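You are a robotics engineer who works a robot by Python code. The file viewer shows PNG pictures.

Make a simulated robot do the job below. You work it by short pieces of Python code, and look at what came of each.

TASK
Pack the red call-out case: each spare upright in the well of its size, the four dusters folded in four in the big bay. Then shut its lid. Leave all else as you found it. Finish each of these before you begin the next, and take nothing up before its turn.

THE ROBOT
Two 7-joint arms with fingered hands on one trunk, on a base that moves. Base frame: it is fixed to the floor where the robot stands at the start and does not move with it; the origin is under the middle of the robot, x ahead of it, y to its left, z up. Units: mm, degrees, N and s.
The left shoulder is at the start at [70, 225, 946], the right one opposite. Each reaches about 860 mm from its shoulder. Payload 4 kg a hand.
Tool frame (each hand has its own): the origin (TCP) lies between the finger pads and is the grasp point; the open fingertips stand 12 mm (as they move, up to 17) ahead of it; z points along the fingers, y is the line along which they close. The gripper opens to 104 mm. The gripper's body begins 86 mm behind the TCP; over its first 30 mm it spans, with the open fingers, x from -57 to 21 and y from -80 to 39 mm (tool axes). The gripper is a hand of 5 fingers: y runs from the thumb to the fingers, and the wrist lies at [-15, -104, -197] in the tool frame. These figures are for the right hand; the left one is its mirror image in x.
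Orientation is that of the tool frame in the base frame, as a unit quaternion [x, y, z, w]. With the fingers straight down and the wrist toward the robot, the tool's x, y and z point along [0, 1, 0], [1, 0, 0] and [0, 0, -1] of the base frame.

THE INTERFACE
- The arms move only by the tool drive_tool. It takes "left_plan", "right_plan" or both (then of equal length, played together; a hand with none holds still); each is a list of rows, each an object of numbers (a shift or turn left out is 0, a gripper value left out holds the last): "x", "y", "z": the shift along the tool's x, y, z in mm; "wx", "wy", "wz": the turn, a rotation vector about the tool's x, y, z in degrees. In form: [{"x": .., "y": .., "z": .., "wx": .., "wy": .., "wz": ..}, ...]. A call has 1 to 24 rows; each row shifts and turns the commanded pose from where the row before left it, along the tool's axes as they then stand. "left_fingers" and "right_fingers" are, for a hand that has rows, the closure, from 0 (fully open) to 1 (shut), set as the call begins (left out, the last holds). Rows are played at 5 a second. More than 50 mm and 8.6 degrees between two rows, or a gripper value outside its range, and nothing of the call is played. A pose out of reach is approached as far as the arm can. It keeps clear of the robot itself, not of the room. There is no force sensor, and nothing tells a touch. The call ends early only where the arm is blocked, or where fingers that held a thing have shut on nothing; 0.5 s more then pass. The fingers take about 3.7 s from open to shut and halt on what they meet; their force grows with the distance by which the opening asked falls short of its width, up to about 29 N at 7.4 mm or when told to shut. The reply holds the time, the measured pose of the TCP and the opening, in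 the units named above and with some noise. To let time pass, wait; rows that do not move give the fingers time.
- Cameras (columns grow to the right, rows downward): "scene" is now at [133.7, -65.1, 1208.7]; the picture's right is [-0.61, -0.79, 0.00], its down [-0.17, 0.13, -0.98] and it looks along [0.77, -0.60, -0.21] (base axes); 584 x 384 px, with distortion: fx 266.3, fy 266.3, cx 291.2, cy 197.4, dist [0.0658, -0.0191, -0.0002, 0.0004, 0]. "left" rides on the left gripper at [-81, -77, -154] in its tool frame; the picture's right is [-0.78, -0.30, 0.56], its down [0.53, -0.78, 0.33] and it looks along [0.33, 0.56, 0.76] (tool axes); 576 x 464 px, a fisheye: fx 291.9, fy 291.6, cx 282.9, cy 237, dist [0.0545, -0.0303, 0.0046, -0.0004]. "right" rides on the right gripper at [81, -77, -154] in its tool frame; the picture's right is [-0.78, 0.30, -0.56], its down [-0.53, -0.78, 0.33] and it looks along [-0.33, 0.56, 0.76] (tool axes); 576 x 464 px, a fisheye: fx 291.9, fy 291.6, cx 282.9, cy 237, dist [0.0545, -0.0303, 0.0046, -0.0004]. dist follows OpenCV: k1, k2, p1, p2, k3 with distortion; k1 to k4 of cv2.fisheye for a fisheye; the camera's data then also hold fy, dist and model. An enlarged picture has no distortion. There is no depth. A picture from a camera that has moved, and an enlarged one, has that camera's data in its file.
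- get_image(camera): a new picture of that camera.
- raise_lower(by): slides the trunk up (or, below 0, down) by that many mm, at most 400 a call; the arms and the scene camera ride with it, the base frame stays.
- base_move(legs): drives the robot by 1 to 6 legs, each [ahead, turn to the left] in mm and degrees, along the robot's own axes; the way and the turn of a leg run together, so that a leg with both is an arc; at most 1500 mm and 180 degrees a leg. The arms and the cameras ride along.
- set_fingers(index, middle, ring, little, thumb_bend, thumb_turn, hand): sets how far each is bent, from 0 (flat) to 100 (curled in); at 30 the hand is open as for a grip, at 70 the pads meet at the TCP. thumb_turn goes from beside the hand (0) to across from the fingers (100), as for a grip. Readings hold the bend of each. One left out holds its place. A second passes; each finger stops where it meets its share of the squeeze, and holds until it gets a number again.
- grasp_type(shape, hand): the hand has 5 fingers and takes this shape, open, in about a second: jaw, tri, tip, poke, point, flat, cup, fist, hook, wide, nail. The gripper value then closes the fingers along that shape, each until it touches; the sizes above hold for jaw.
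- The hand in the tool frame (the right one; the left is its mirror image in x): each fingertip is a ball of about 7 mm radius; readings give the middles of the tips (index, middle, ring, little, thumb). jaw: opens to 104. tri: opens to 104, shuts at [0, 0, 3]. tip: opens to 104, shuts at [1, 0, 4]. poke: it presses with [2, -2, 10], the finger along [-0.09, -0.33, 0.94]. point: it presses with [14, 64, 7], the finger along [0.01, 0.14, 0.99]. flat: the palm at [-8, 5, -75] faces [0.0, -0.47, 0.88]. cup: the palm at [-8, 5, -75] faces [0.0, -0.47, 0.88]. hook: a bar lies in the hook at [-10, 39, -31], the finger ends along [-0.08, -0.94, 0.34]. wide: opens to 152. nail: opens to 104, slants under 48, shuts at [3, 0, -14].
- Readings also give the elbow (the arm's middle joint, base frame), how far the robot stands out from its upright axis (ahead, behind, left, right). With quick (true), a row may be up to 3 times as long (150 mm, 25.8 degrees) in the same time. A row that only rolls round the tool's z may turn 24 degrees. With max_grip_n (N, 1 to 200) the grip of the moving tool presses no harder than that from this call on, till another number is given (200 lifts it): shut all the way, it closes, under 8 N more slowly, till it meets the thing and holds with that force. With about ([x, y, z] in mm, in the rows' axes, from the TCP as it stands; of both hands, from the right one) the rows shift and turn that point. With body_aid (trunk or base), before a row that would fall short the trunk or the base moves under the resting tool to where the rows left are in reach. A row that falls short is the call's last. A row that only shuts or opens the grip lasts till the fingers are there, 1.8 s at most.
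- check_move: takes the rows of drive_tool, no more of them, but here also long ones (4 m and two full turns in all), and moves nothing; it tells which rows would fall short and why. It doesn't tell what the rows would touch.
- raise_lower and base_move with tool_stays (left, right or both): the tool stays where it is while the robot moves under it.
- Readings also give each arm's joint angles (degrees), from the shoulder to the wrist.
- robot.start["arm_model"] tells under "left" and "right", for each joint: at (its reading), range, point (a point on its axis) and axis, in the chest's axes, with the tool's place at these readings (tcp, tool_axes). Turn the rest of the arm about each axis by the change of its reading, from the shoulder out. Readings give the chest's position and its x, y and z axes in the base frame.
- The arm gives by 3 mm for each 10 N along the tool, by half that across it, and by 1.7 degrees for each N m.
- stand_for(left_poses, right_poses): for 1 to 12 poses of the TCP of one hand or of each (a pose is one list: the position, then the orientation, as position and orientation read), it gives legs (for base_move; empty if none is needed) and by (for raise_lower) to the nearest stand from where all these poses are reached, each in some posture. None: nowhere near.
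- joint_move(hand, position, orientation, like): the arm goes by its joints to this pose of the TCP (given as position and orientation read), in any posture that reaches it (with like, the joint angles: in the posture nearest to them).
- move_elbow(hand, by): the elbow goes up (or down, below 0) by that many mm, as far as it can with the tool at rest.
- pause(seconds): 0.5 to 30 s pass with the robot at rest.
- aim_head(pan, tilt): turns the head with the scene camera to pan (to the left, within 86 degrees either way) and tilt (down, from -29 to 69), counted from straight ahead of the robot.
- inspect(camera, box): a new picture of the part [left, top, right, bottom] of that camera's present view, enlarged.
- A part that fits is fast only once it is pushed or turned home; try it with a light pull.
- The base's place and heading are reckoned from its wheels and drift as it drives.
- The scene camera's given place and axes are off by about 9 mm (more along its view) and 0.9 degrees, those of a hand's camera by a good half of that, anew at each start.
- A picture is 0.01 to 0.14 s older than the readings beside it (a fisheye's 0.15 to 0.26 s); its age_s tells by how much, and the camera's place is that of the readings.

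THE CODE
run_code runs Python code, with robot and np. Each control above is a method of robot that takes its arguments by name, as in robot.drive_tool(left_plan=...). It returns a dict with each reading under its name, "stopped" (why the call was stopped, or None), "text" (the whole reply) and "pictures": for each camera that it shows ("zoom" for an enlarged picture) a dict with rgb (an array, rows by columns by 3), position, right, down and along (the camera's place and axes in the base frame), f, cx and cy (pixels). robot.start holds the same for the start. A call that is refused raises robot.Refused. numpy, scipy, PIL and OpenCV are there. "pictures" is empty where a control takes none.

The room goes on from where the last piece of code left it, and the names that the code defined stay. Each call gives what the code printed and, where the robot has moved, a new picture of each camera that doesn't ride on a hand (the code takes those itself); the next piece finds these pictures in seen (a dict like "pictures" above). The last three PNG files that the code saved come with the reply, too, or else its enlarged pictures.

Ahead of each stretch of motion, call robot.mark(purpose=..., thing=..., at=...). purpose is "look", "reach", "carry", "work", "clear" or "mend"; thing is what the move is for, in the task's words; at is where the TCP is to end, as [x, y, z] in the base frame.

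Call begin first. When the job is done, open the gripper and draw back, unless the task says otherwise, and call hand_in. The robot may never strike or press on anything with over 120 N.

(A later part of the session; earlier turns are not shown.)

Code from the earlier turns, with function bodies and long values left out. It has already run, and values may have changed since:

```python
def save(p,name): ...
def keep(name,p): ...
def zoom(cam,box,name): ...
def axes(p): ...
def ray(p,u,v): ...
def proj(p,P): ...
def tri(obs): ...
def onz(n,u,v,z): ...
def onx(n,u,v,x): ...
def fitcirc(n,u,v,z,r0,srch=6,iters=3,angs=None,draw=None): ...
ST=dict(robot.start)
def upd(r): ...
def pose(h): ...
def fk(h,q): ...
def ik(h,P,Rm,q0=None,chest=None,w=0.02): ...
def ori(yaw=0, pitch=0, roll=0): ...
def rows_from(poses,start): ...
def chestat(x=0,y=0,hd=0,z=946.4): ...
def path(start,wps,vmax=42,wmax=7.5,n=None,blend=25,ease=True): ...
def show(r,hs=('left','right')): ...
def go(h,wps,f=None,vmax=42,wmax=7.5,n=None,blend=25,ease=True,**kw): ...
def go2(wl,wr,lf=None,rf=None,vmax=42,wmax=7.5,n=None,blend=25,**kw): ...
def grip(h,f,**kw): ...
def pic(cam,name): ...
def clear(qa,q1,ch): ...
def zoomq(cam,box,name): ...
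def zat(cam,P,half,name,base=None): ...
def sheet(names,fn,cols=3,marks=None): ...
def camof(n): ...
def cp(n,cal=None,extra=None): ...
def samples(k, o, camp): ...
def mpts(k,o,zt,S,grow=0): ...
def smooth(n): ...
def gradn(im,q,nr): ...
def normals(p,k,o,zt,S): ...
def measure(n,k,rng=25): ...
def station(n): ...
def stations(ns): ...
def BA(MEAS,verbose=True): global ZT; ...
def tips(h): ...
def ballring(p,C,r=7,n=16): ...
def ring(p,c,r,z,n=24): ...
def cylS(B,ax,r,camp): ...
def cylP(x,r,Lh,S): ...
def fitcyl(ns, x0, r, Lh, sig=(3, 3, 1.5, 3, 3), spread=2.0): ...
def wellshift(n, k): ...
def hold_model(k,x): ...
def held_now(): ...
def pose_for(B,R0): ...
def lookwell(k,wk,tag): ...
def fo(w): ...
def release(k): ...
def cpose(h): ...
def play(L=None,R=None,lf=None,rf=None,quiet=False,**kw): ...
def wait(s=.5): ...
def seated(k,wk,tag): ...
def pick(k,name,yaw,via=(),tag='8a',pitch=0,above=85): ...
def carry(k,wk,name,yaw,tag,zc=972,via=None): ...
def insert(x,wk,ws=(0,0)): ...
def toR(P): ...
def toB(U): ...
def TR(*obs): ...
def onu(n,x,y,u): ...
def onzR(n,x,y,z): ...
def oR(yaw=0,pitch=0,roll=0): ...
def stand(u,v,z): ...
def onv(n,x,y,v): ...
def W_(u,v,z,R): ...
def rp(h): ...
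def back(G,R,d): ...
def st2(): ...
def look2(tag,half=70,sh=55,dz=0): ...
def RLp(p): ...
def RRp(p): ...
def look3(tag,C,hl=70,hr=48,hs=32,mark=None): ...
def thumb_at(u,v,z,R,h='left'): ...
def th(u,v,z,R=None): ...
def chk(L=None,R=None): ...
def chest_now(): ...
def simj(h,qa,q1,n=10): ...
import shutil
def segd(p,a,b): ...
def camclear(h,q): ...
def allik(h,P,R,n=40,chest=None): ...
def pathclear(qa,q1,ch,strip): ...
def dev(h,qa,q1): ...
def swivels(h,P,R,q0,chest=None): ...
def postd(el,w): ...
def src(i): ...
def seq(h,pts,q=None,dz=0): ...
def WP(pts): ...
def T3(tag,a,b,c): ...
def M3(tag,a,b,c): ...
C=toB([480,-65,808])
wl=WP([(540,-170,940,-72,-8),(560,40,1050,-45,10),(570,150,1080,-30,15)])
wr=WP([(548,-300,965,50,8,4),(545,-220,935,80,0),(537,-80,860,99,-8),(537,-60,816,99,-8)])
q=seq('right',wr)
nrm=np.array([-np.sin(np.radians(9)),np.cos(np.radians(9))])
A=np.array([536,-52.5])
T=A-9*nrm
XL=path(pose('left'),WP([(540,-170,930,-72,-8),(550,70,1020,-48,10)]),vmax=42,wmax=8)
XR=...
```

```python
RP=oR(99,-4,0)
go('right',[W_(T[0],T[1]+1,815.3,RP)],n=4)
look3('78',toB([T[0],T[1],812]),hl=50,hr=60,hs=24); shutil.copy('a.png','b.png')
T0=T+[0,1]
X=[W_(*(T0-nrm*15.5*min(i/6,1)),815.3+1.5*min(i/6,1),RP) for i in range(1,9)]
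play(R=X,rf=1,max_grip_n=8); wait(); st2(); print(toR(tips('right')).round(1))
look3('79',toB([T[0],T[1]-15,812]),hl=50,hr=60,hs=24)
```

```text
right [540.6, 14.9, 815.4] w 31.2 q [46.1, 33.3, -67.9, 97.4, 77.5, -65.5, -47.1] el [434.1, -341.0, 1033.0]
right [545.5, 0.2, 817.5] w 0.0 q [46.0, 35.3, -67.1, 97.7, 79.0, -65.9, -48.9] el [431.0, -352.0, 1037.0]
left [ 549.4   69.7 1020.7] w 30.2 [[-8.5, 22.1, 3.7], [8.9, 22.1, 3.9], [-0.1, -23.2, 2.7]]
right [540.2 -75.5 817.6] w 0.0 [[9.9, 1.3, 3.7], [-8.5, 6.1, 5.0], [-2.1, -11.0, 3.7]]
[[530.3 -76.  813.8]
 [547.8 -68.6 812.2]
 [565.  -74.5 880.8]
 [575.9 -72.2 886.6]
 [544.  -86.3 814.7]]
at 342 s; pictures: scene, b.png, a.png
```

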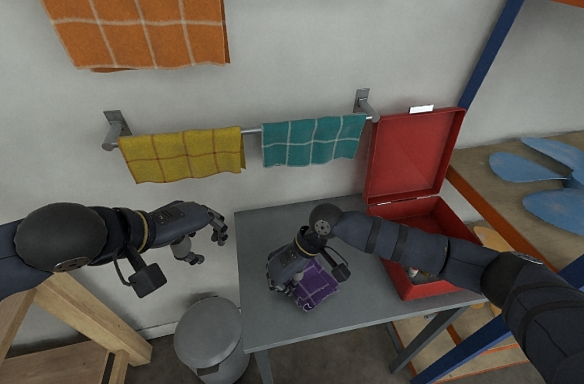

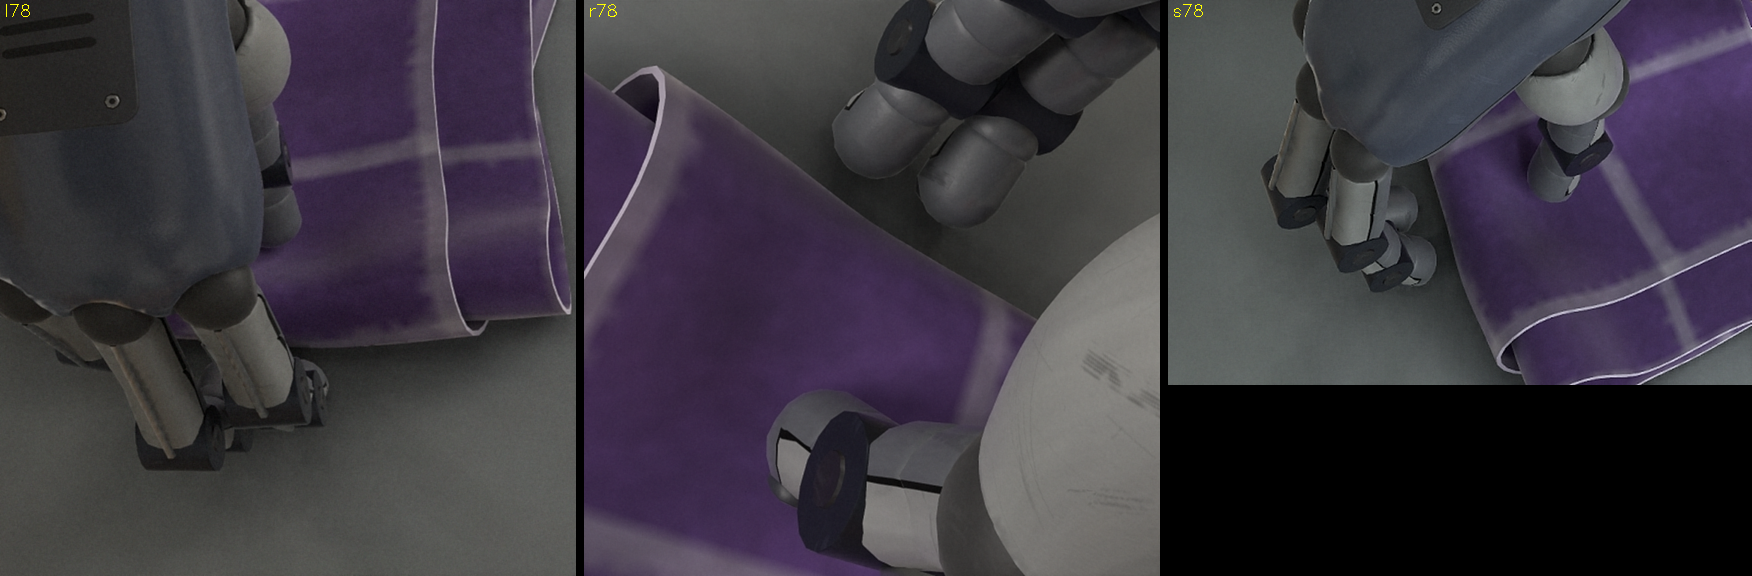

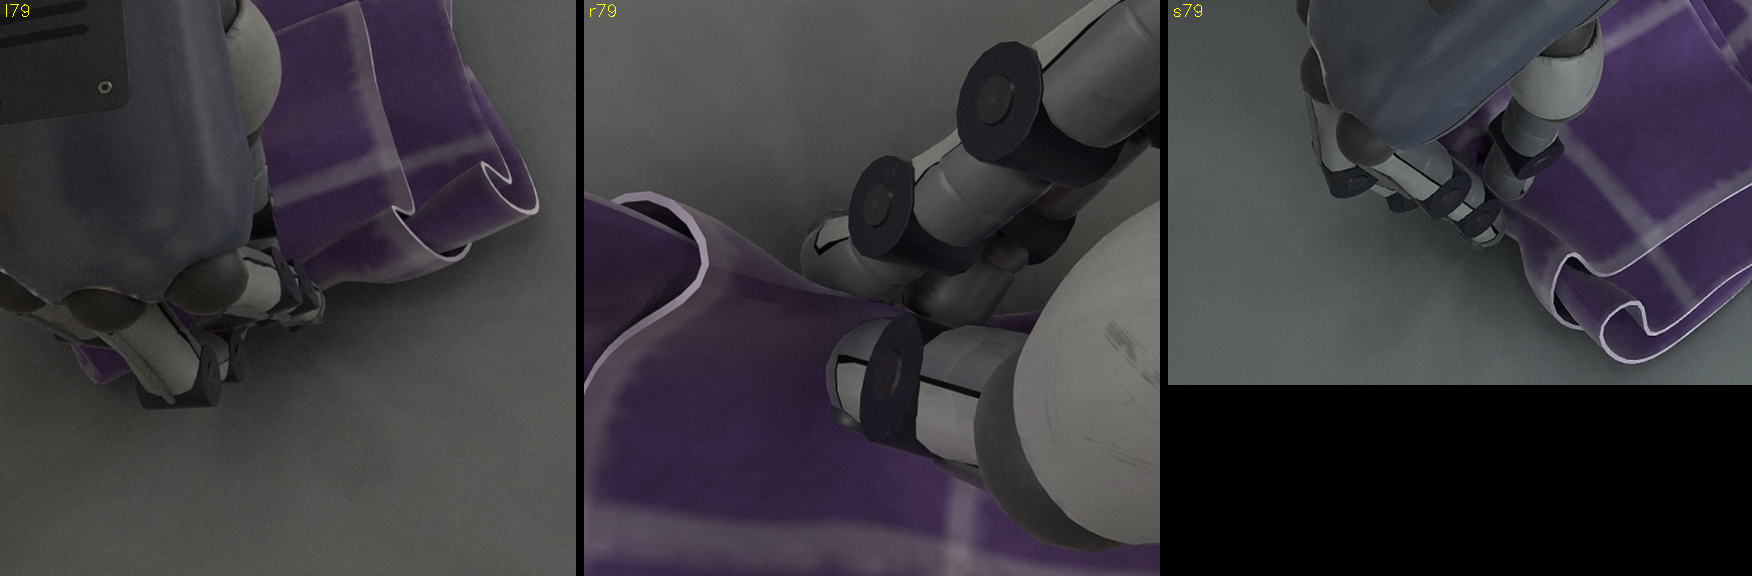

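```python
robot.mark(purpose='carry',thing='purple duster',at=toB([612,-440,828]).tolist())
wr=WP([(543,-90,845,99,-6),(552,-135,910,97,-8),(575,-200,975,94,-12),(600,-290,1012,90,-15)])
if chk(None,wr+WP([(612,-480,1005,90,-15),(612,-525,915,90,-15),(612,-440,828,90,-20)])):
    go('right',wr,vmax=24); wait(0.5); st2(); print('elbow',toR(np.array(ST['right_elbow'])).round())
    look3('80',pose('right')[0]-[0,0,50],hl=50,hr=110,hs=45)
```

```text
every row is in reach
right [635.3, -204.0, 1012.1] w 0.0 q [65.3, 55.6, -55.2, 96.3, 95.4, -92.1, -52.7] el [423.0, -441.0, 1153.0]
left [ 549.5   69.6 1020.7] w 30.2 [[-8.5, 22.1, 3.7], [8.9, 22.1, 3.9], [-0.1, -23.2, 2.7]]
right [ 600.8 -290.  1012. ] w 0.0 [[9.2, 1.4, 4.3], [-8.5, 6.1, 5.0], [-2.1, -11.0, 3.7]]
elbow [ 358. -496. 1153.]
at 347 s; pictures: scene, a.png
```

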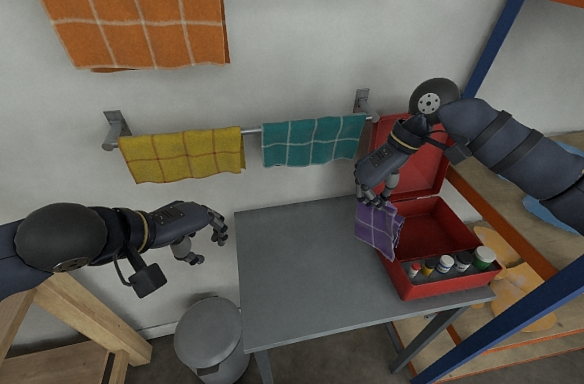

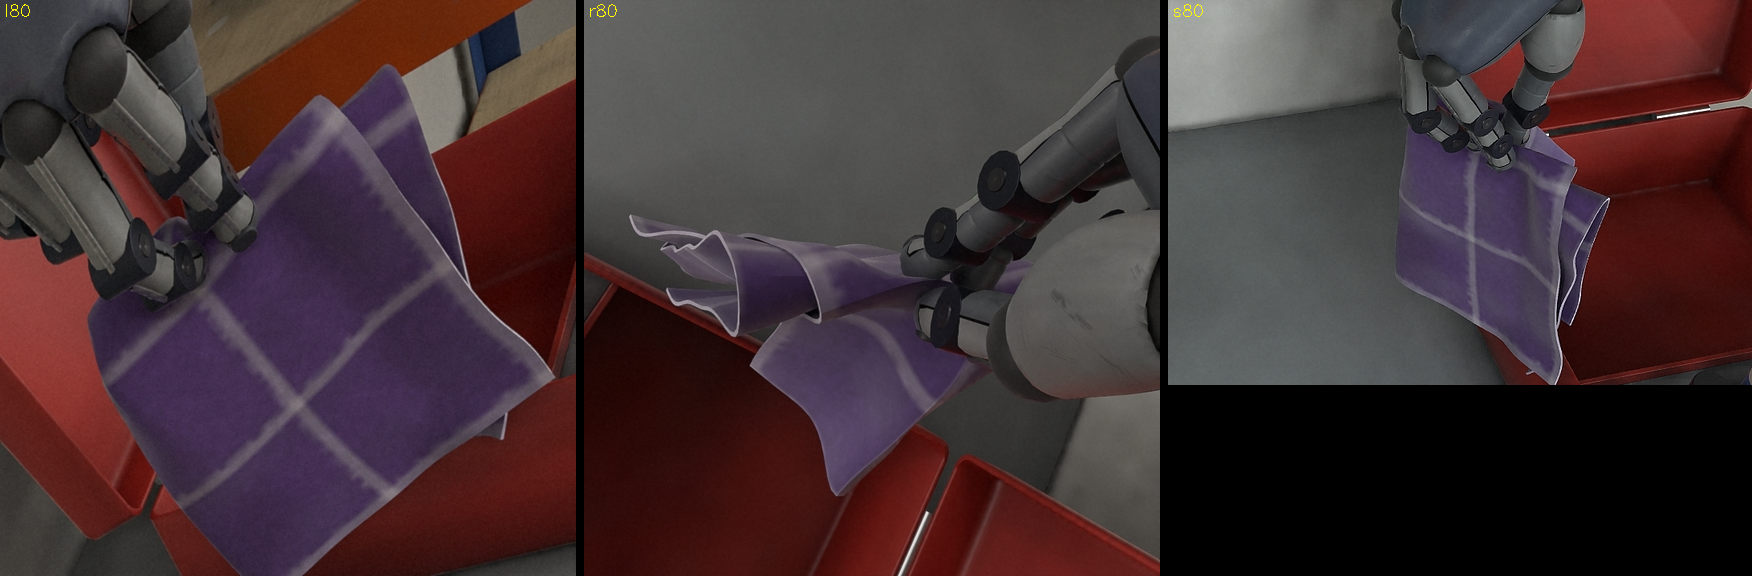

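```python
print('near bottom',M3('80',(555,378),(46,216),(389,384)))
print('mid bottom',M3('80',(392,496),None,(307,322)))
print('far bottom', onv('s80',229,281,-285).round())
print('top near inner',M3('80',(388,65),(152,334),(441,199)), 'outer',M3('80',(320,96),(236,321),(407,167)))
for p in [(83,291),(167,365),(253,494)]: print(onzR('r80',*p,905).round())
post=np.array([385,-598])
def pdist(el,wr):
    el,wr=toR(el),toR(wr); c,_=chest_now(); sh=toR(c+toB([70,-225,0]))
    f=lambda a,b:min(np.linalg.norm((a+(b-a)*t)[:2]-post) for t in np.linspace(0,1,30))
    return round(min(f(el,wr),f(sh,el)))
def seqp(pts,q=None,dz=0):
    c,cR=chest_now(); q=np.array(ST['right_joint angles'] if q is None else q)
    for P,R in WP(pts):
        q,e,el,wr=ik('right',P,R,q,chest=(c+[0,0,dz],cR))
        print(toR(P).round(),'q',q.round(),'e',round(e,1),'el',toR(el).round(),'wr',toR(wr).round(),'post',pdist(el,wr))
pts=[(612,-400,1010,90,-18),(612,-490,1000,90,-20),(612,-520,920,90,-20),(612,-480,865,90,-20),(612,-440,828,90,-18)]
seqp(pts)
print(); seqp(pts,q=[40,40,-30,90,80,-105,-80])
```

```text
near bottom ([518.0, -316.0, 895.0], [1.0, 0.3, 1.2])
mid bottom ([575.0, -298.0, 879.0], [0.5, 0.5])
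far bottom [ 644. -285.  832.]
top near inner ([552.0, -331.0, 1008.0], [2.1, 1.6, 2.4]) outer ([569.0, -320.0, 1015.0], [1.8, 1.3, 2.4])
[ 544. -334.  905.]
[ 588. -345.  905.]
[ 647. -375.  905.]
[ 612. -400. 1010.] q [ 66.  61. -55.  85.  95. -96. -69.] e 0.0 el [ 333. -515. 1167.] wr [ 627. -438. 1230.] post 94
[ 612. -490. 1000.] q [ 66.  64. -55.  73.  93. -98. -83.] e 0.0 el [ 320. -523. 1174.] wr [ 627. -521. 1221.] post 75
[ 612. -520.  920.] q [ 59.  63. -57.  65.  93. -90. -92.] e 0.0 el [ 318. -519. 1152.] wr [ 627. -551. 1141.] post 72
[ 612. -480.  865.] q [ 54.  61. -58.  68.  92. -82. -88.] e 0.0 el [ 320. -512. 1130.] wr [ 627. -511. 1086.] post 86
[ 612. -440.  828.] q [ 50.  58. -59.  70.  92. -77. -86.] e 0.0 el [ 324. -502. 1112.] wr [ 627. -478. 1048.] post 100

[ 612. -400. 1010.] q [  50.   50.  -24.   85.   79. -111.  -70.] e 0.0 el [ 348. -481. 1099.] wr [ 627. -438. 1230.] post 121
[ 612. -490. 1000.] q [  51.   55.  -25.   73.   77. -111.  -84.] e 0.0 el [ 335. -499. 1118.] wr [ 627. -521. 1221.] post 95
[ 612. -520.  920.] q [  45.   54.  -26.   65.   74. -102.  -94.] e 0.0 el [ 324. -496. 1099.] wr [ 627. -551. 1141.] post 89
[ 612. -480.  865.] q [ 39.  51. -27.  68.  73. -95. -90.] e 0.0 el [ 318. -485. 1071.] wr [ 627. -511. 1086.] post 107
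[ 612. -440.  828.] q [ 35.  48. -27.  70.  72. -91. -88.] e 0.0 el [ 317. -472. 1050.] wr [ 627. -478. 1048.] post 125
at 347 s; pictures: none, as the robot has not moved
```

```python
wr=WP([(618,-350,1018,90,-17),(628,-455,1012,90,-18),(628,-465,968,90,-18),(628,-495,940,90,-18)])
if chk(None,wr+WP([(628,-505,920,90,-18),(628,-440,828,90,-20)])):
    go('right',wr,vmax=26); wait(0.5); st2(); print('elbow',toR(np.array(ST['right_elbow'])).round())
    look3('81',pose('right')[0]-[0,0,70],hl=50,hr=130,hs=45)
```

```text
every row is in reach
right [690.2, -403.1, 940.2] w 0.0 q [62.2, 60.4, -56.0, 64.3, 93.0, -92.6, -89.6] el [401.0, -460.0, 1153.0]
left [ 549.5   69.6 1020.7] w 30.2 [[-8.5, 22.1, 3.7], [8.9, 22.1, 3.9], [-0.1, -23.2, 2.7]]
right [ 627.6 -495.3  939.7] w 0.0 [[9.2, 1.4, 4.3], [-8.5, 6.1, 5.0], [-2.1, -11.0, 3.7]]
elbow [ 333. -511. 1153.]
at 351 s; pictures: scene, a.png
```

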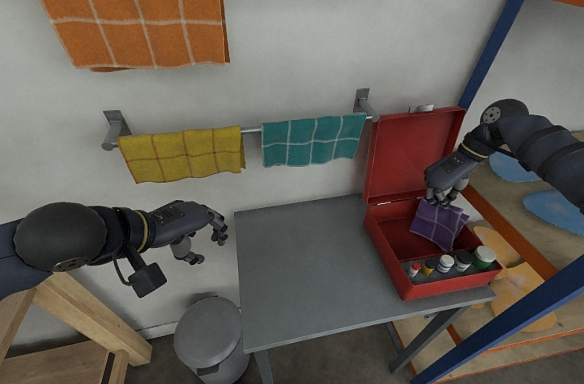

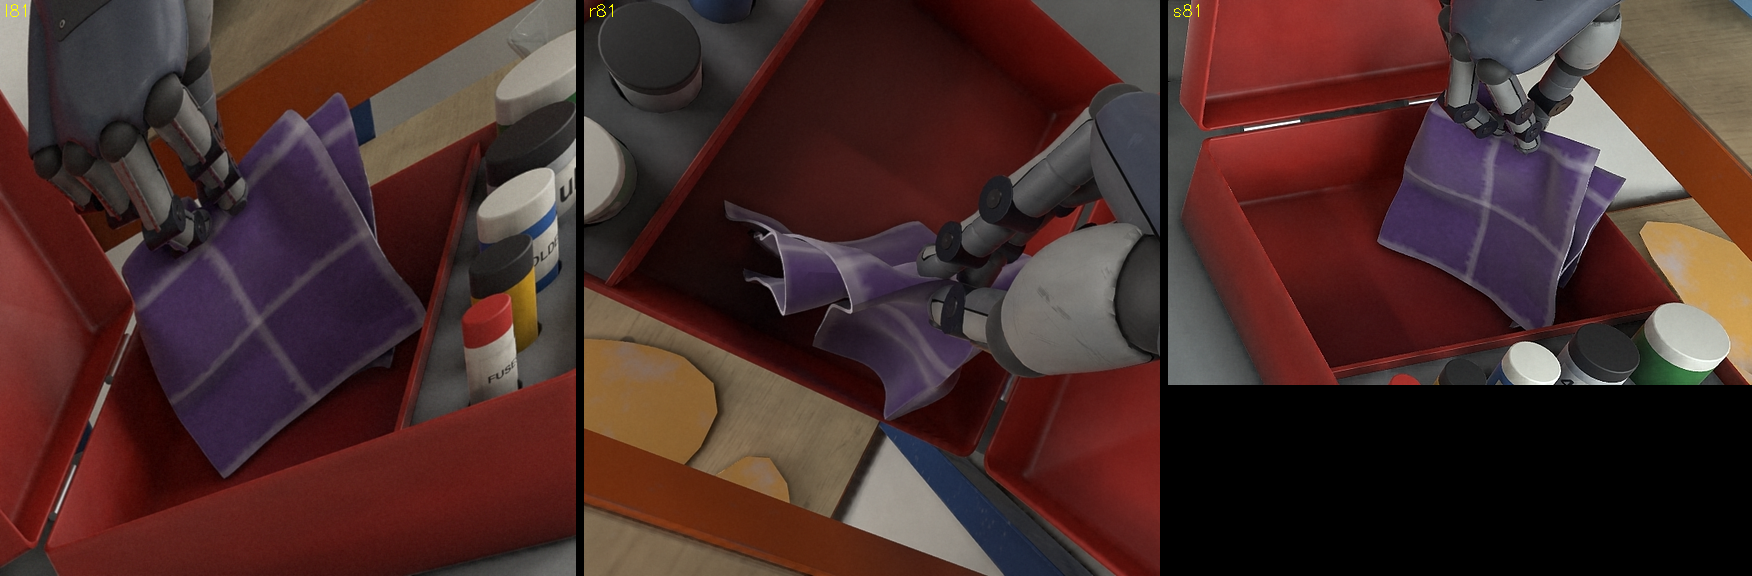

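```python
print('far bottom',M3('81',(223,476),None,(211,243)),'near',M3('81',(424,324),(141,202),(383,325)),'mid',M3('81',(311,402),None,(300,281)))
wr=WP([(629,-515,918,90,-18),(629,-500,890,90,-20),(629,-470,858,90,-24),(629,-445,836,90,-25)])
if chk(None,wr):
    go('right',wr,vmax=15); wait(0.5); st2(); print('elbow',toR(np.array(ST['right_elbow'])).round())
    look3('82',toB([615,-480,820]),hl=50,hr=130,hs=45)
```

```text
far bottom ([650.0, -460.0, 806.0], [1.1, 1.1]) near ([550.0, -511.0, 827.0], [5.0, 2.7, 6.3]) mid ([607.0, -501.0, 808.0], [0.6, 0.6])
every row is in reach
right [684.5, -352.4, 835.9] w 0.0 q [52.7, 55.0, -59.6, 69.5, 83.8, -79.6, -81.8] el [404.0, -441.0, 1110.0]
left [ 549.5   69.6 1020.7] w 30.2 [[-8.5, 22.1, 3.7], [8.9, 22.1, 3.9], [-0.1, -23.2, 2.7]]
right [ 628.6 -445.5  836.8] w 0.0 [[9.2, 1.4, 4.3], [-8.5, 6.1, 5.0], [-2.1, -11.0, 3.7]]
elbow [ 340. -493. 1111.]
at 354 s; pictures: scene, a.png
```

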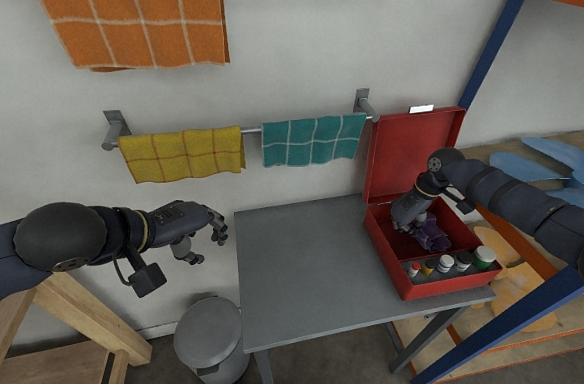

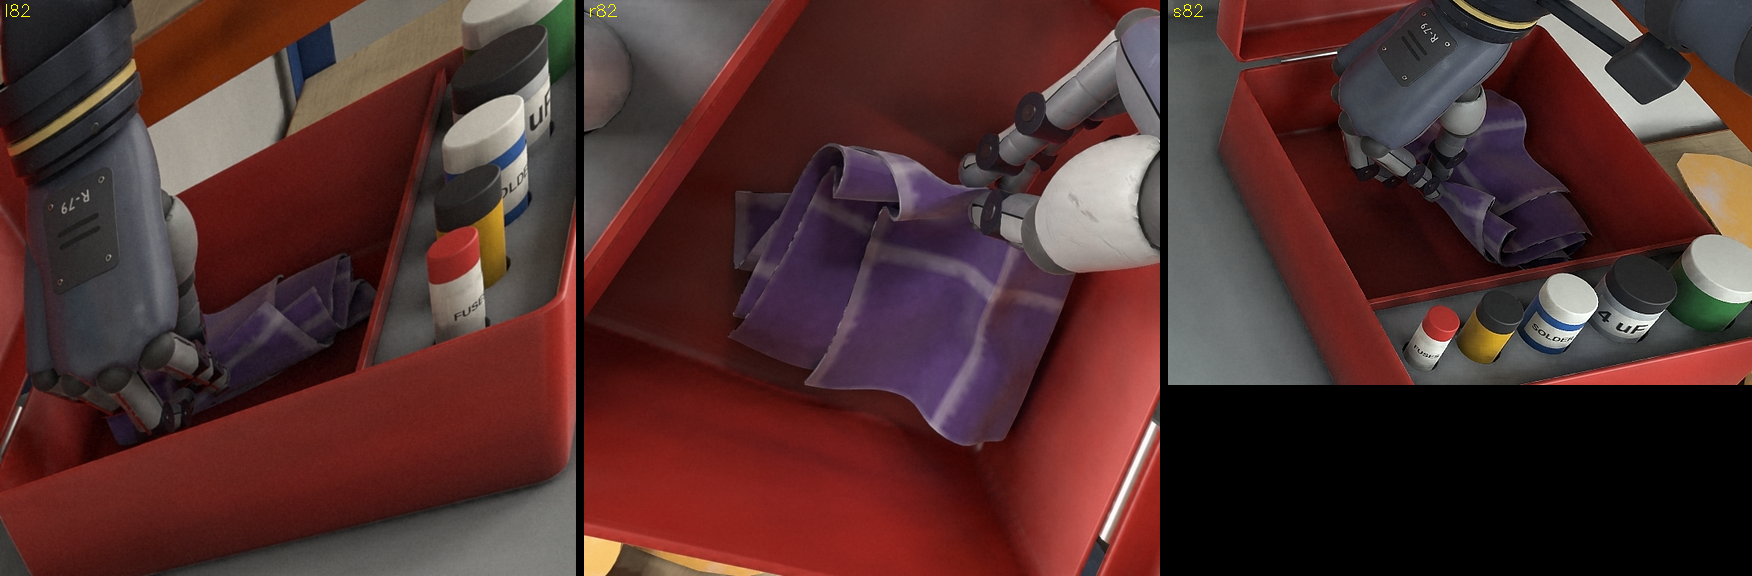

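```python
print(M3('82',None,(222,383),(400,191)),M3('82',None,(146,336),(424,233)))
for p in [(222,383),(146,336),(153,192),(152,268),(395,442),(420,437)]: print(p,onzR('r82',*p,810).round())
print(onzR('l82',112,420,806).round())
C=toB([610,-470,815])
zat('left',C,36,'la');zat('right',C,110,'ra');zat('scene',C,28,'sa');sheet(['la','ra','sa'],'a.png',3)
from PIL import Image
im=np.array(Image.open('a.png')).astype(float); Image.fromarray((255*(im/255)**0.6).astype('uint8')).save('a.png')
```

```text
([613.0, -554.0, 808.0], [1.9, 1.9]) ([575.0, -543.0, 815.0], [2.0, 2.0])
(222, 383) [ 610. -554.  810.]
(146, 336) [ 575. -547.  810.]
(153, 192) [ 548. -500.  810.]
(152, 268) [ 563. -524.  810.]
(395, 442) [ 697. -552.  810.]
(420, 437) [ 709. -547.  810.]
[ 697. -483.  806.]
at 354 s; pictures: a.png
```

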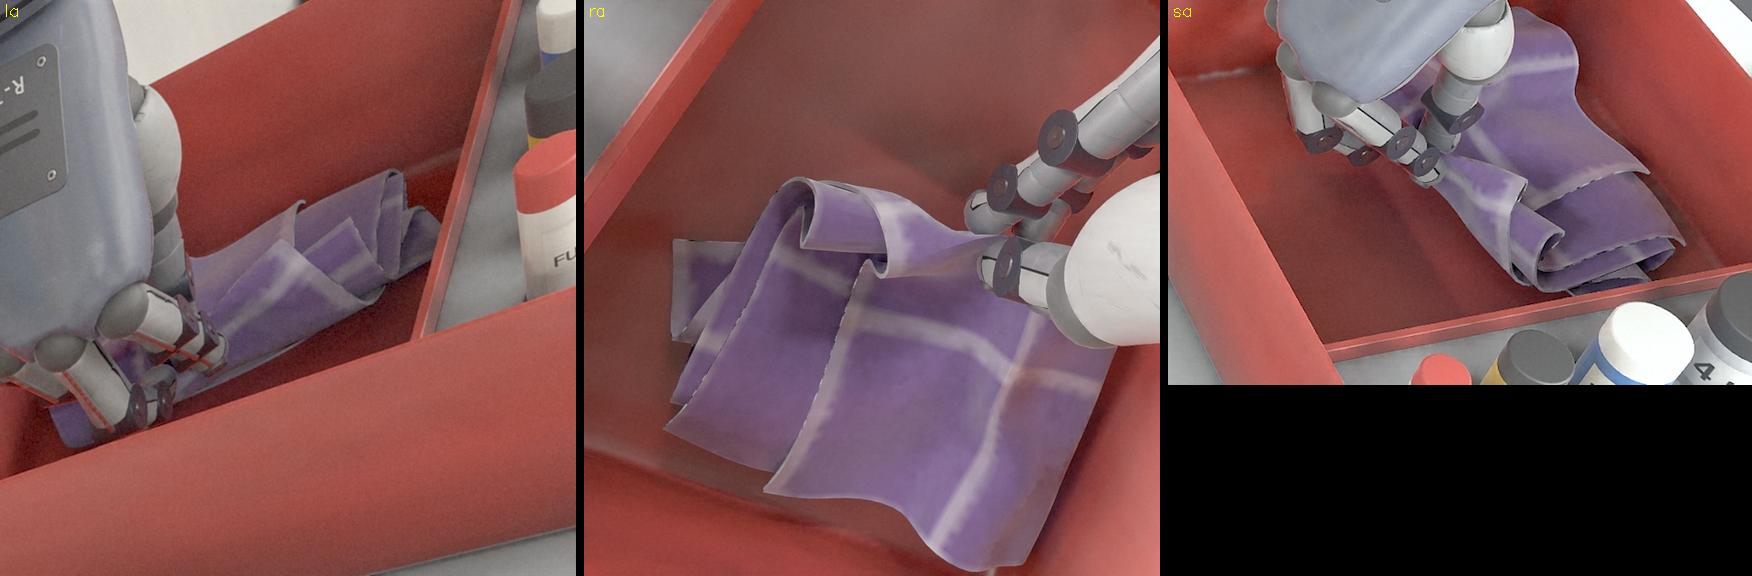

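```python
a=[(628,-460,890,90,-22),(622,-450,1020,62,-24),(605,-360,1035,-10,-26),(603,-288,1022,-82,-26),(606,-290,965,-90,-26)]
b=[(607,-340,940,-90,-26),(607,-385,892,-90,-28),(607,-418,848,-90,-30),(607,-455,832,-90,-30)]
seqp(a+b)
robot.mark(purpose='mend',thing='purple duster',at=toB([607,-455,832]).tolist())
if chk(None,WP(a+b)):
    go('right',WP(a),vmax=32,wmax=8.2); wait(0.5); st2(); print('elbow',toR(np.array(ST['right_elbow'])).round())
    look3('83',pose('right')[0]-[0,0,60],hl=55,hr=130,hs=45)
```

```text
[ 628. -460.  890.] q [ 56.  58. -57.  70.  88. -86. -83.] e 0.0 el [ 334. -504. 1131.] wr [ 643. -483. 1112.] post 97
[ 622. -450. 1020.] q [ 67.  62. -53.  80.  86. -95. -48.] e 0.0 el [ 329. -518. 1172.] wr [ 628. -470. 1243.] post 88
[ 605. -360. 1035.] q [  65.   61.  -50.   99.   73. -100.   40.] e 0.0 el [ 334. -513. 1163.] wr [ 595. -374. 1258.] post 99
[ 603. -288. 1022.] q [  66.   53.  -55.  106.   71. -115.  125.] e 0.0 el [ 371. -485. 1151.] wr [ 587. -283. 1245.] post 114
[ 606. -290.  965.] q [  60.   53.  -57.  104.   66. -110.  133.] e 0.0 el [ 362. -484. 1129.] wr [ 591. -283. 1188.] post 116
[ 607. -340.  940.] q [  57.   58.  -57.  101.   65. -103.  126.] e 0.0 el [ 335. -504. 1132.] wr [ 592. -333. 1163.] post 106
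[ 607. -385.  892.] q [ 52.  62. -58.  95.  65. -93. 118.] e 0.0 el [ 311. -516. 1129.] wr [ 592. -385. 1115.] post 106
[ 607. -418.  848.] q [ 47.  63. -59.  88.  66. -84. 112.] e 0.0 el [ 300. -519. 1121.] wr [ 592. -426. 1071.] post 101
[ 607. -455.  832.] q [ 46.  64. -59.  82.  66. -81. 106.] e 0.0 el [ 294. -521. 1122.] wr [ 592. -463. 1055.] post 93
every row is in reach
right [640.6, -202.4, 965.0] w 0.0 q [71.0, 55.9, -72.0, 104.6, 72.6, -102.1, 135.7] el [428.0, -440.0, 1167.0]
left [ 549.5   69.7 1020.7] w 30.2 [[-8.5, 22.1, 3.7], [8.9, 22.1, 3.9], [-0.1, -23.2, 2.7]]
right [ 606.1 -289.6  965.3] w 0.0 [[9.1, 0.3, 2.8], [-8.5, 6.1, 5.0], [-2.8, -11.5, 4.6]]
elbow [ 364. -495. 1167.]
at 362 s; pictures: scene, a.png
```

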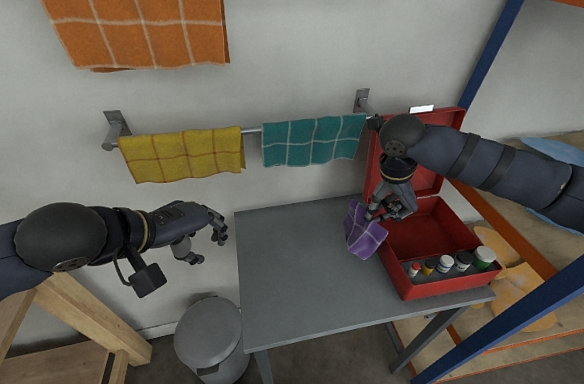

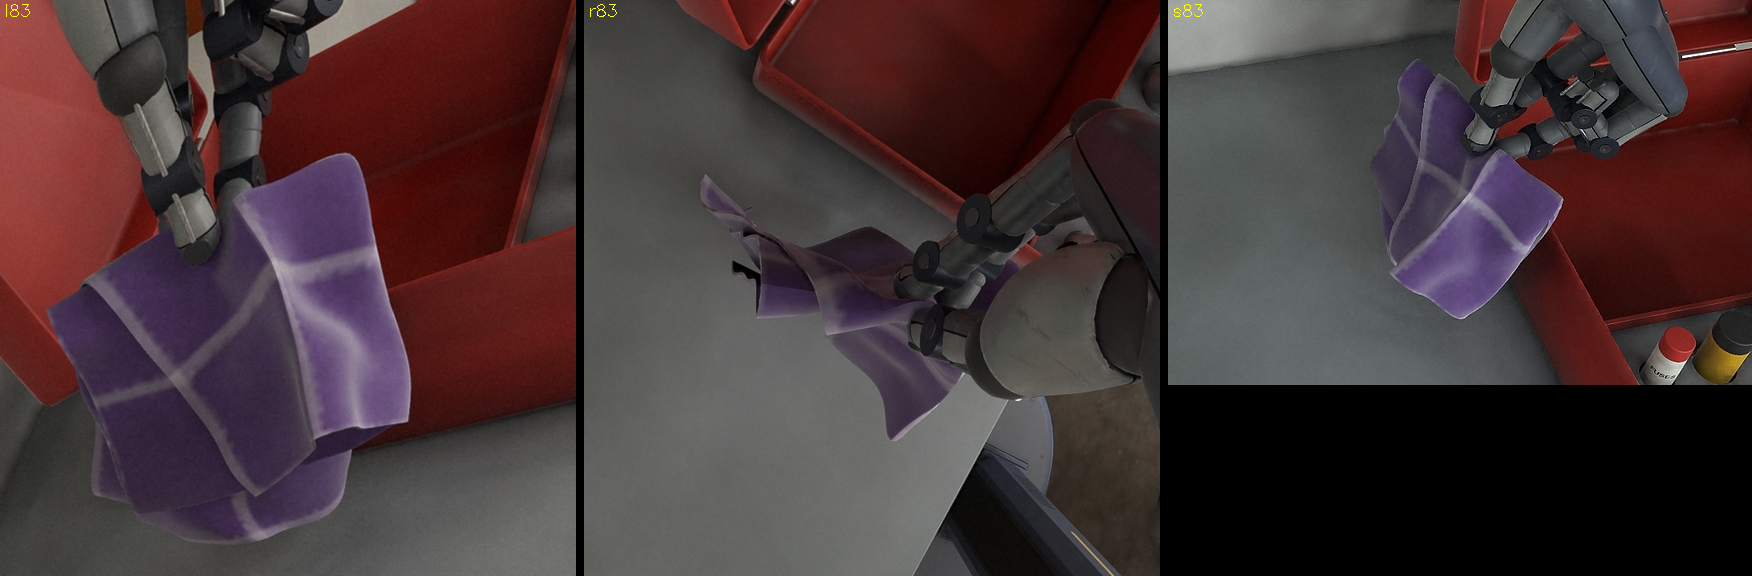

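```python
if chk(None,WP(b)):
    go('right',WP(b),vmax=16); wait(0.5); st2(); print('elbow',toR(np.array(ST['right_elbow'])).round())
    def lookb(tag,C,hl=50,hr=130,hs=40,g=0.65):
        look3(tag,C,hl=hl,hr=hr,hs=hs)
        im=np.array(Image.open('a.png')).astype(float); Image.fromarray((255*(im/255)**g).astype('uint8')).save('a.png')
    lookb('84',toB([612,-410,825]))
```

```text
every row is in reach
right [664.3, -366.1, 832.5] w 0.0 q [57.6, 65.8, -75.3, 82.1, 71.9, -75.8, 107.8] el [373.0, -478.0, 1148.0]
left [ 549.5   69.6 1020.7] w 30.2 [[-8.5, 22.1, 3.7], [8.9, 22.1, 3.9], [-0.1, -23.2, 2.7]]
right [ 607.  -454.9  832.6] w 0.0 [[9.1, 0.3, 2.8], [-8.5, 6.1, 5.0], [-2.8, -11.5, 4.6]]
elbow [ 303. -525. 1148.]
at 366 s; pictures: scene, a.png
```

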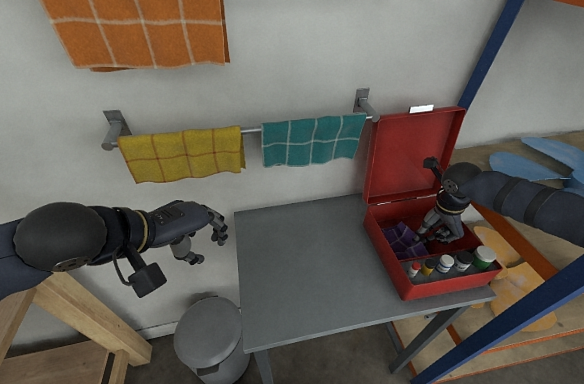

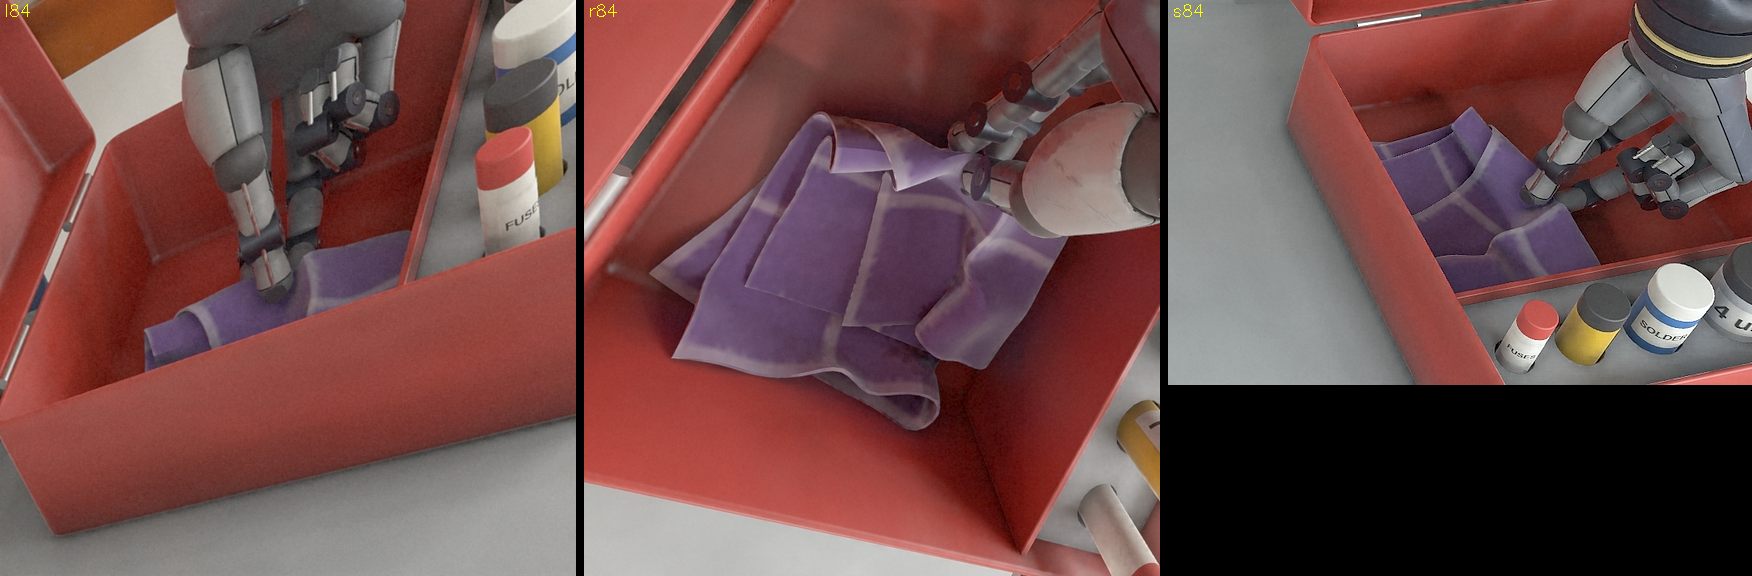

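```python
for nme,p,z in [('top inner',(163,286),812),('top outer',(258,325),813),('top c1',(400,367),818),('top c1b',(332,330),822),('bot inner',(88,358),812),('bot outer',(67,272),805)]:
    print(nme,onzR('r84',*p,z).round())
print('bot c1',onv('r84',335,430,-345).round(),'bot inner',onv('r84',88,358,-345).round(), 'floor corner',onzR('r84',22,268,803).round(),onzR('r84',385,420,803).round())
print('hem apex inner',M3('84',(146,329),(250,172),(301,107)),'outer',M3('84',(180,314),(313,190),(323,127)))
print('divider top',M3('84',(403,280),None,(385,283)), onu('s84',292,297,530).round(), onu('s84',560,250,530).round())
```

```text
top inner [ 656. -357.  812.]
top outer [ 613. -357.  813.]
top c1 [ 542. -366.  818.]
top c1b [ 586. -371.  822.]
bot inner [ 665. -322.  812.]
bot outer [ 689. -345.  805.]
bot c1 [ 571. -345.  840.] bot inner [ 670. -345.  843.] floor corner [ 703. -340.  803.] [ 521. -331.  803.]
hem apex inner ([658.0, -423.0, 847.0], [1.2, 2.1, 1.8]) outer ([639.0, -426.0, 848.0], [3.0, 1.7, 2.4])
divider top ([548.0, -424.0, 825.0], [1.7, 1.7]) [ 530. -346.  869.] [ 530. -498.  864.]
at 366 s; pictures: none, as the robot has not moved
```

```python
X=WP([(609,-464,830,-90,-27),(611,-474,828,-90,-23),(612,-481,827,-90,-19)])
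Y=WP([(612,-482,827,-90,-18),(612,-483,827,-90,-17),(612,-484,828,-90,-16),(612,-485,830,-90,-15),(612,-486,836,-90,-14),(612,-486,848,-90,-14),(612,-484,862,-90,-15),(612,-480,872,-90,-16)])
seqp([(612,-481,827,-90,-19),(612,-486,836,-90,-14)])
if chk(None,X+Y):
    play(R=X)
    robot.mark(purpose='clear',thing='purple duster',at=toB([612,-480,872]).tolist())
    play(R=Y,rf=fo(22)); wait(0.8); st2(); print('elbow',toR(np.array(ST['right_elbow'])).round())
    lookb('85',toB([612,-415,812]),hr=115)
```

```text
[ 612. -481.  827.] q [ 59.  64. -78.  82.  61. -79. 113.] e 0.0 el [ 312. -521. 1146.] wr [ 597. -446. 1047.] post 93
[ 612. -486.  836.] q [ 60.  64. -79.  84.  57. -82. 116.] e 0.0 el [ 315. -520. 1148.] wr [ 597. -432. 1053.] post 95
every row is in reach
right [672.8, -390.8, 826.9] w 0.0 q [58.5, 64.2, -77.5, 82.3, 61.4, -78.7, 113.0] el [380.0, -473.0, 1145.0]
right [672.0, -390.7, 871.8] w 23.1 q [63.5, 66.3, -78.1, 87.9, 60.3, -85.4, 115.0] el [378.0, -479.0, 1162.0]
left [ 549.5   69.6 1020.6] w 30.2 [[-8.5, 22.1, 3.7], [8.9, 22.1, 3.9], [-0.1, -23.2, 2.7]]
right [ 611.7 -479.8  871.4] w 23.1 [[9.4, 18.2, 3.3], [-8.3, 18.0, 4.0], [-0.5, -19.4, 3.0]]
elbow [ 309. -527. 1162.]
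at 370 s; pictures: scene, a.png
```

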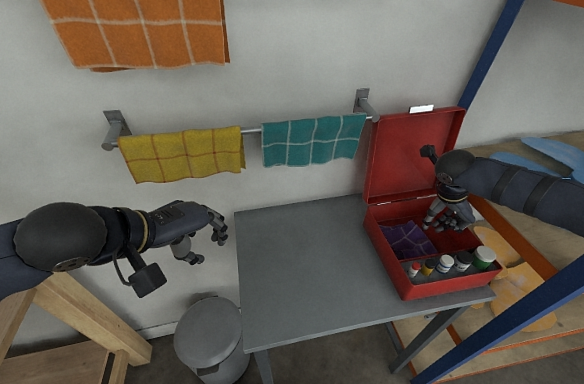

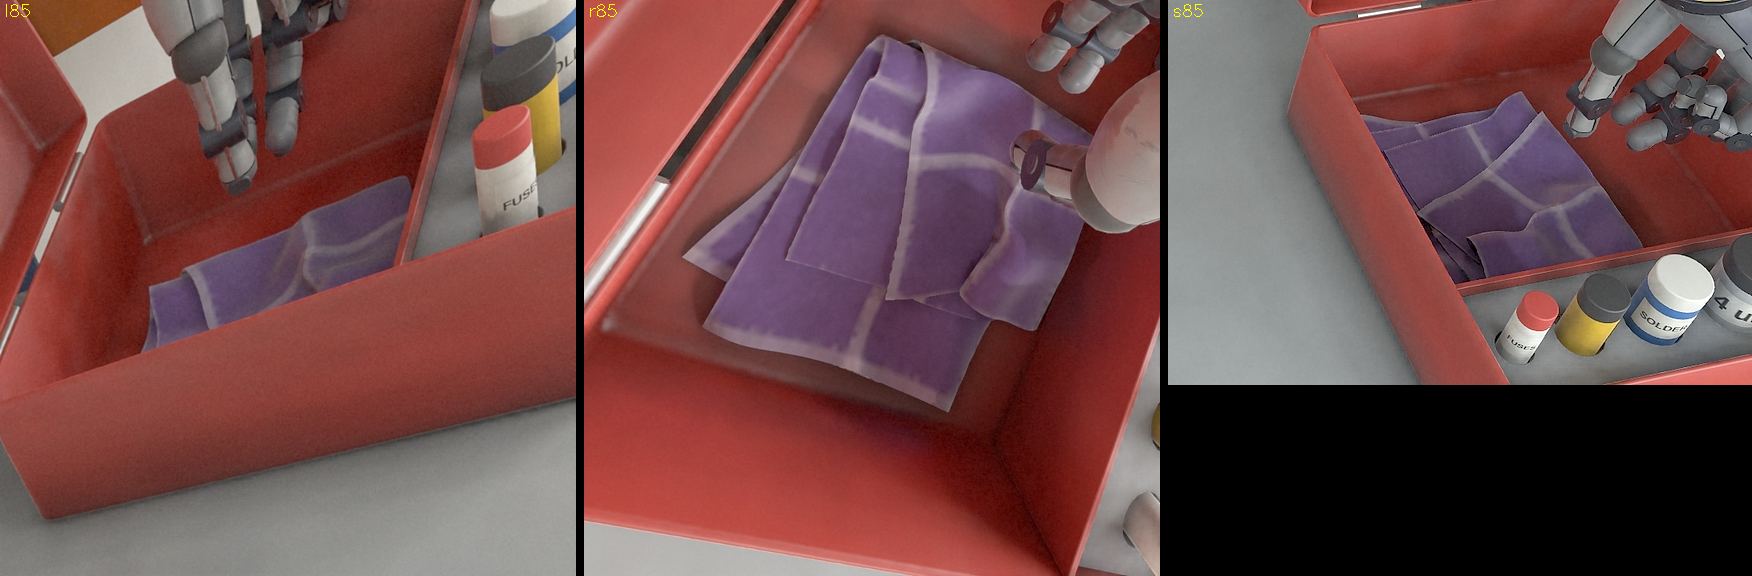

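```python
for nme,p,z in [('top inner',(202,260),808),('top outer',(303,299),810),('top c1',(452,329),816),('ridge end',(378,293),822),('bot inner',(119,327),810),('bot outer',(98,258),805),('bot c1',(365,411),810),('apex inner',(297,36),815),('apex outer',(337,42),815),('apex mid',(452,95),815)]:
    print(nme,onzR('r85',*p,z).round())
print(M3('85',None,(303,299),(251,217)),M3('85',None,(202,260),(216,151)),M3('85',None,(378,293),(301,238)),M3('85',(150,287),(297,36),(353,92)),M3('85',(190,268),(337,42),(372,113)), M3('85',(405,178),None,(474,246)))
print('cross',M3('85',None,(333,160),(319,169)))
```

```text
top inner [ 660. -381.  808.]
top outer [ 615. -381.  810.]
top c1 [ 544. -393.  816.]
ridge end [ 590. -397.  822.]
bot inner [ 674. -352.  810.]
bot outer [ 693. -369.  805.]
bot c1 [ 565. -350.  810.]
apex inner [ 676. -476.  815.]
apex outer [ 659. -482.  815.]
apex mid [ 596. -488.  815.]
([612.0, -381.0, 805.0], [1.3, 1.3]) ([659.0, -381.0, 807.0], [0.7, 0.7]) ([586.0, -396.0, 816.0], [0.8, 0.8]) ([674.0, -476.0, 822.0], [2.1, 2.3, 0.6]) ([657.0, -482.0, 819.0], [4.3, 2.8, 1.8]) ([554.0, -481.0, 826.0], [1.2, 1.2])
cross ([632.0, -436.0, 808.0], [0.4, 0.4])
at 370 s; pictures: none, as the robot has not moved
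```

```python
robot.mark(purpose='mend',thing='purple duster',at=toB([604,-422,818]).tolist())
print(ST['right_bend'])
r=upd(robot.set_fingers(index=92,middle=92,hand='right')); print(r['right_bend'],r['right_fingertips'])
def thR(u,v,z,R):
    return (toB([u,v,z])-R.apply(np.array(ST['right_fingertips'][4])),R)
R0=oR(-90,-20,3);R1=oR(-90,-20,18)
for P,R in (thR(604,-404,819,R0),thR(646,-378,819,R1)):
    print(toR(P).round(),'cam',toR(P+R.apply([81,-77,-154])).round(),'little',toR(P+R.apply([-58,20,-70])).round(),[toR(P+R.apply(t)).round().tolist() for t in ST['right_fingertips']])
w=[thR(606,-420,850,R0),thR(604,-404,830,R0)]
if chk(None,w+[thR(604,-404,819,R0),thR(646,-378,819,R1)]):
    go('right',w,vmax=18); wait(); lookb('86',toB([612,-410,812]),hr=115)
```

```text
[61.0, 61.0, 95.0, 96.0, 61.0, 100.0]
[73.0, 74.0, 95.0, 96.0, 62.0, 100.0] [[6.4, 2.9, -1.7], [-9.7, 1.2, -4.0], [-25.0, -6.9, -56.2], [-37.1, -8.1, -62.1], [-0.5, -19.4, 3.0]]
[ 605. -423.  815.] cam [ 677. -404.  990.] little [ 544. -466.  871.] [[611.0, -427.0, 816.0], [595.0, -426.0, 818.0], [577.0, -436.0, 869.0], [564.0, -437.0, 874.0], [604.0, -404.0, 819.0]]
[ 648. -397.  816.] cam [ 672. -378. 1003.] little [ 574. -440.  854.] [[654.0, -401.0, 818.0], [637.0, -400.0, 816.0], [607.0, -410.0, 860.0], [593.0, -411.0, 862.0], [646.0, -378.0, 819.0]]
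every row is in reach
right [657.1, -335.4, 826.2] w 3.1 q [57.6, 63.7, -78.4, 92.2, 58.5, -79.8, 123.6] el [381.0, -471.0, 1141.0]
at 374 s; pictures: scene, a.png
```

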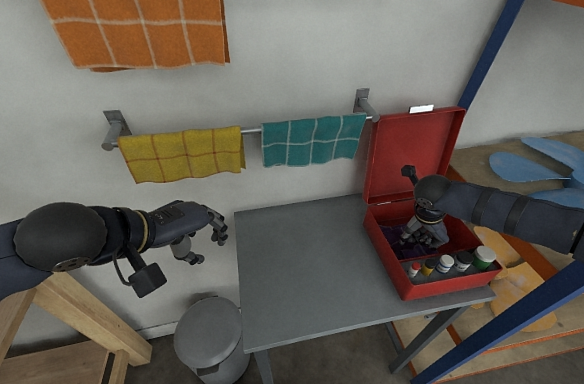

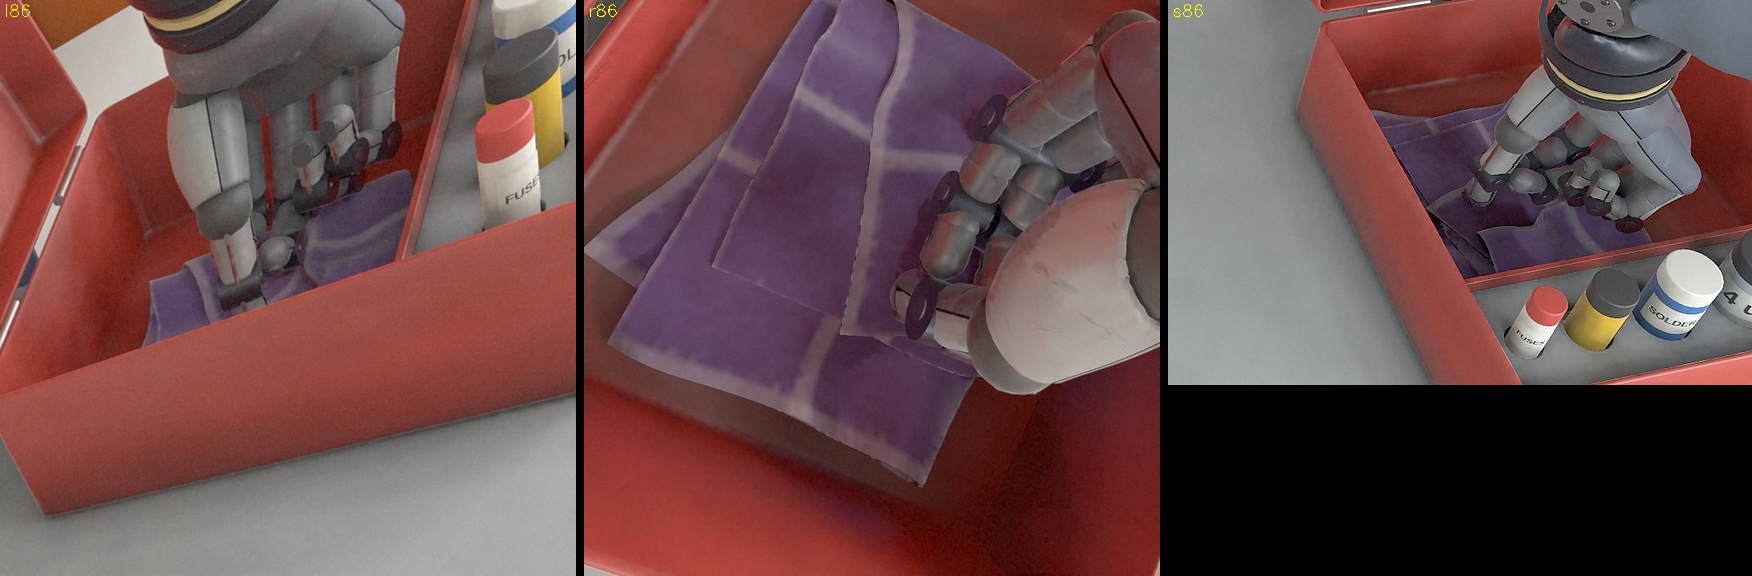

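```python
print(ST['right_bend'],ST['right_fingertips']); print(toR(tips('right')).round(1))
r=robot.get_image(camera='right'); print({k:r[k] for k in r if 'right_' in k and k!='pictures'})
```

```text
[80.0, 84.0, 95.0, 96.0, 60.0, 100.0] [[5.7, -13.0, -14.2], [-9.8, -15.8, -22.7], [-25.0, -6.9, -56.2], [-37.1, -8.1, -62.1], [-0.2, -21.3, 3.1]]
[[ 609.  -416.3  844.4]
 [ 593.1 -416.6  852.6]
 [ 576.5 -436.3  880.4]
 [ 564.2 -437.2  885.7]
 [ 603.7 -402.6  830.7]]
{}
at 374 s; pictures: none, as the robot has not moved
```

```python
def Rs(t): return oR(-90,-20,3+15*t)
def St(t,z): return thR(604+42*t,-404+26*t,z,Rs(t))
X=[St(0,826),St(0,821),St(0,818),St(0,817.5),St(.08,817.5),St(.2,817.5),St(.33,817.5)]
play(R=X); wait(); print(toR(tips('right'))[4].round(1)); lookb('87',toB([612,-410,812]),hr=115)
```

```text
right [670.6, -325.8, 813.0] w 9.6 q [55.2, 63.1, -78.0, 92.4, 54.2, -73.9, 127.1] el [379.0, -470.0, 1134.0]
[ 618.  -395.9  817.3]
at 376 s; pictures: scene, a.png
```

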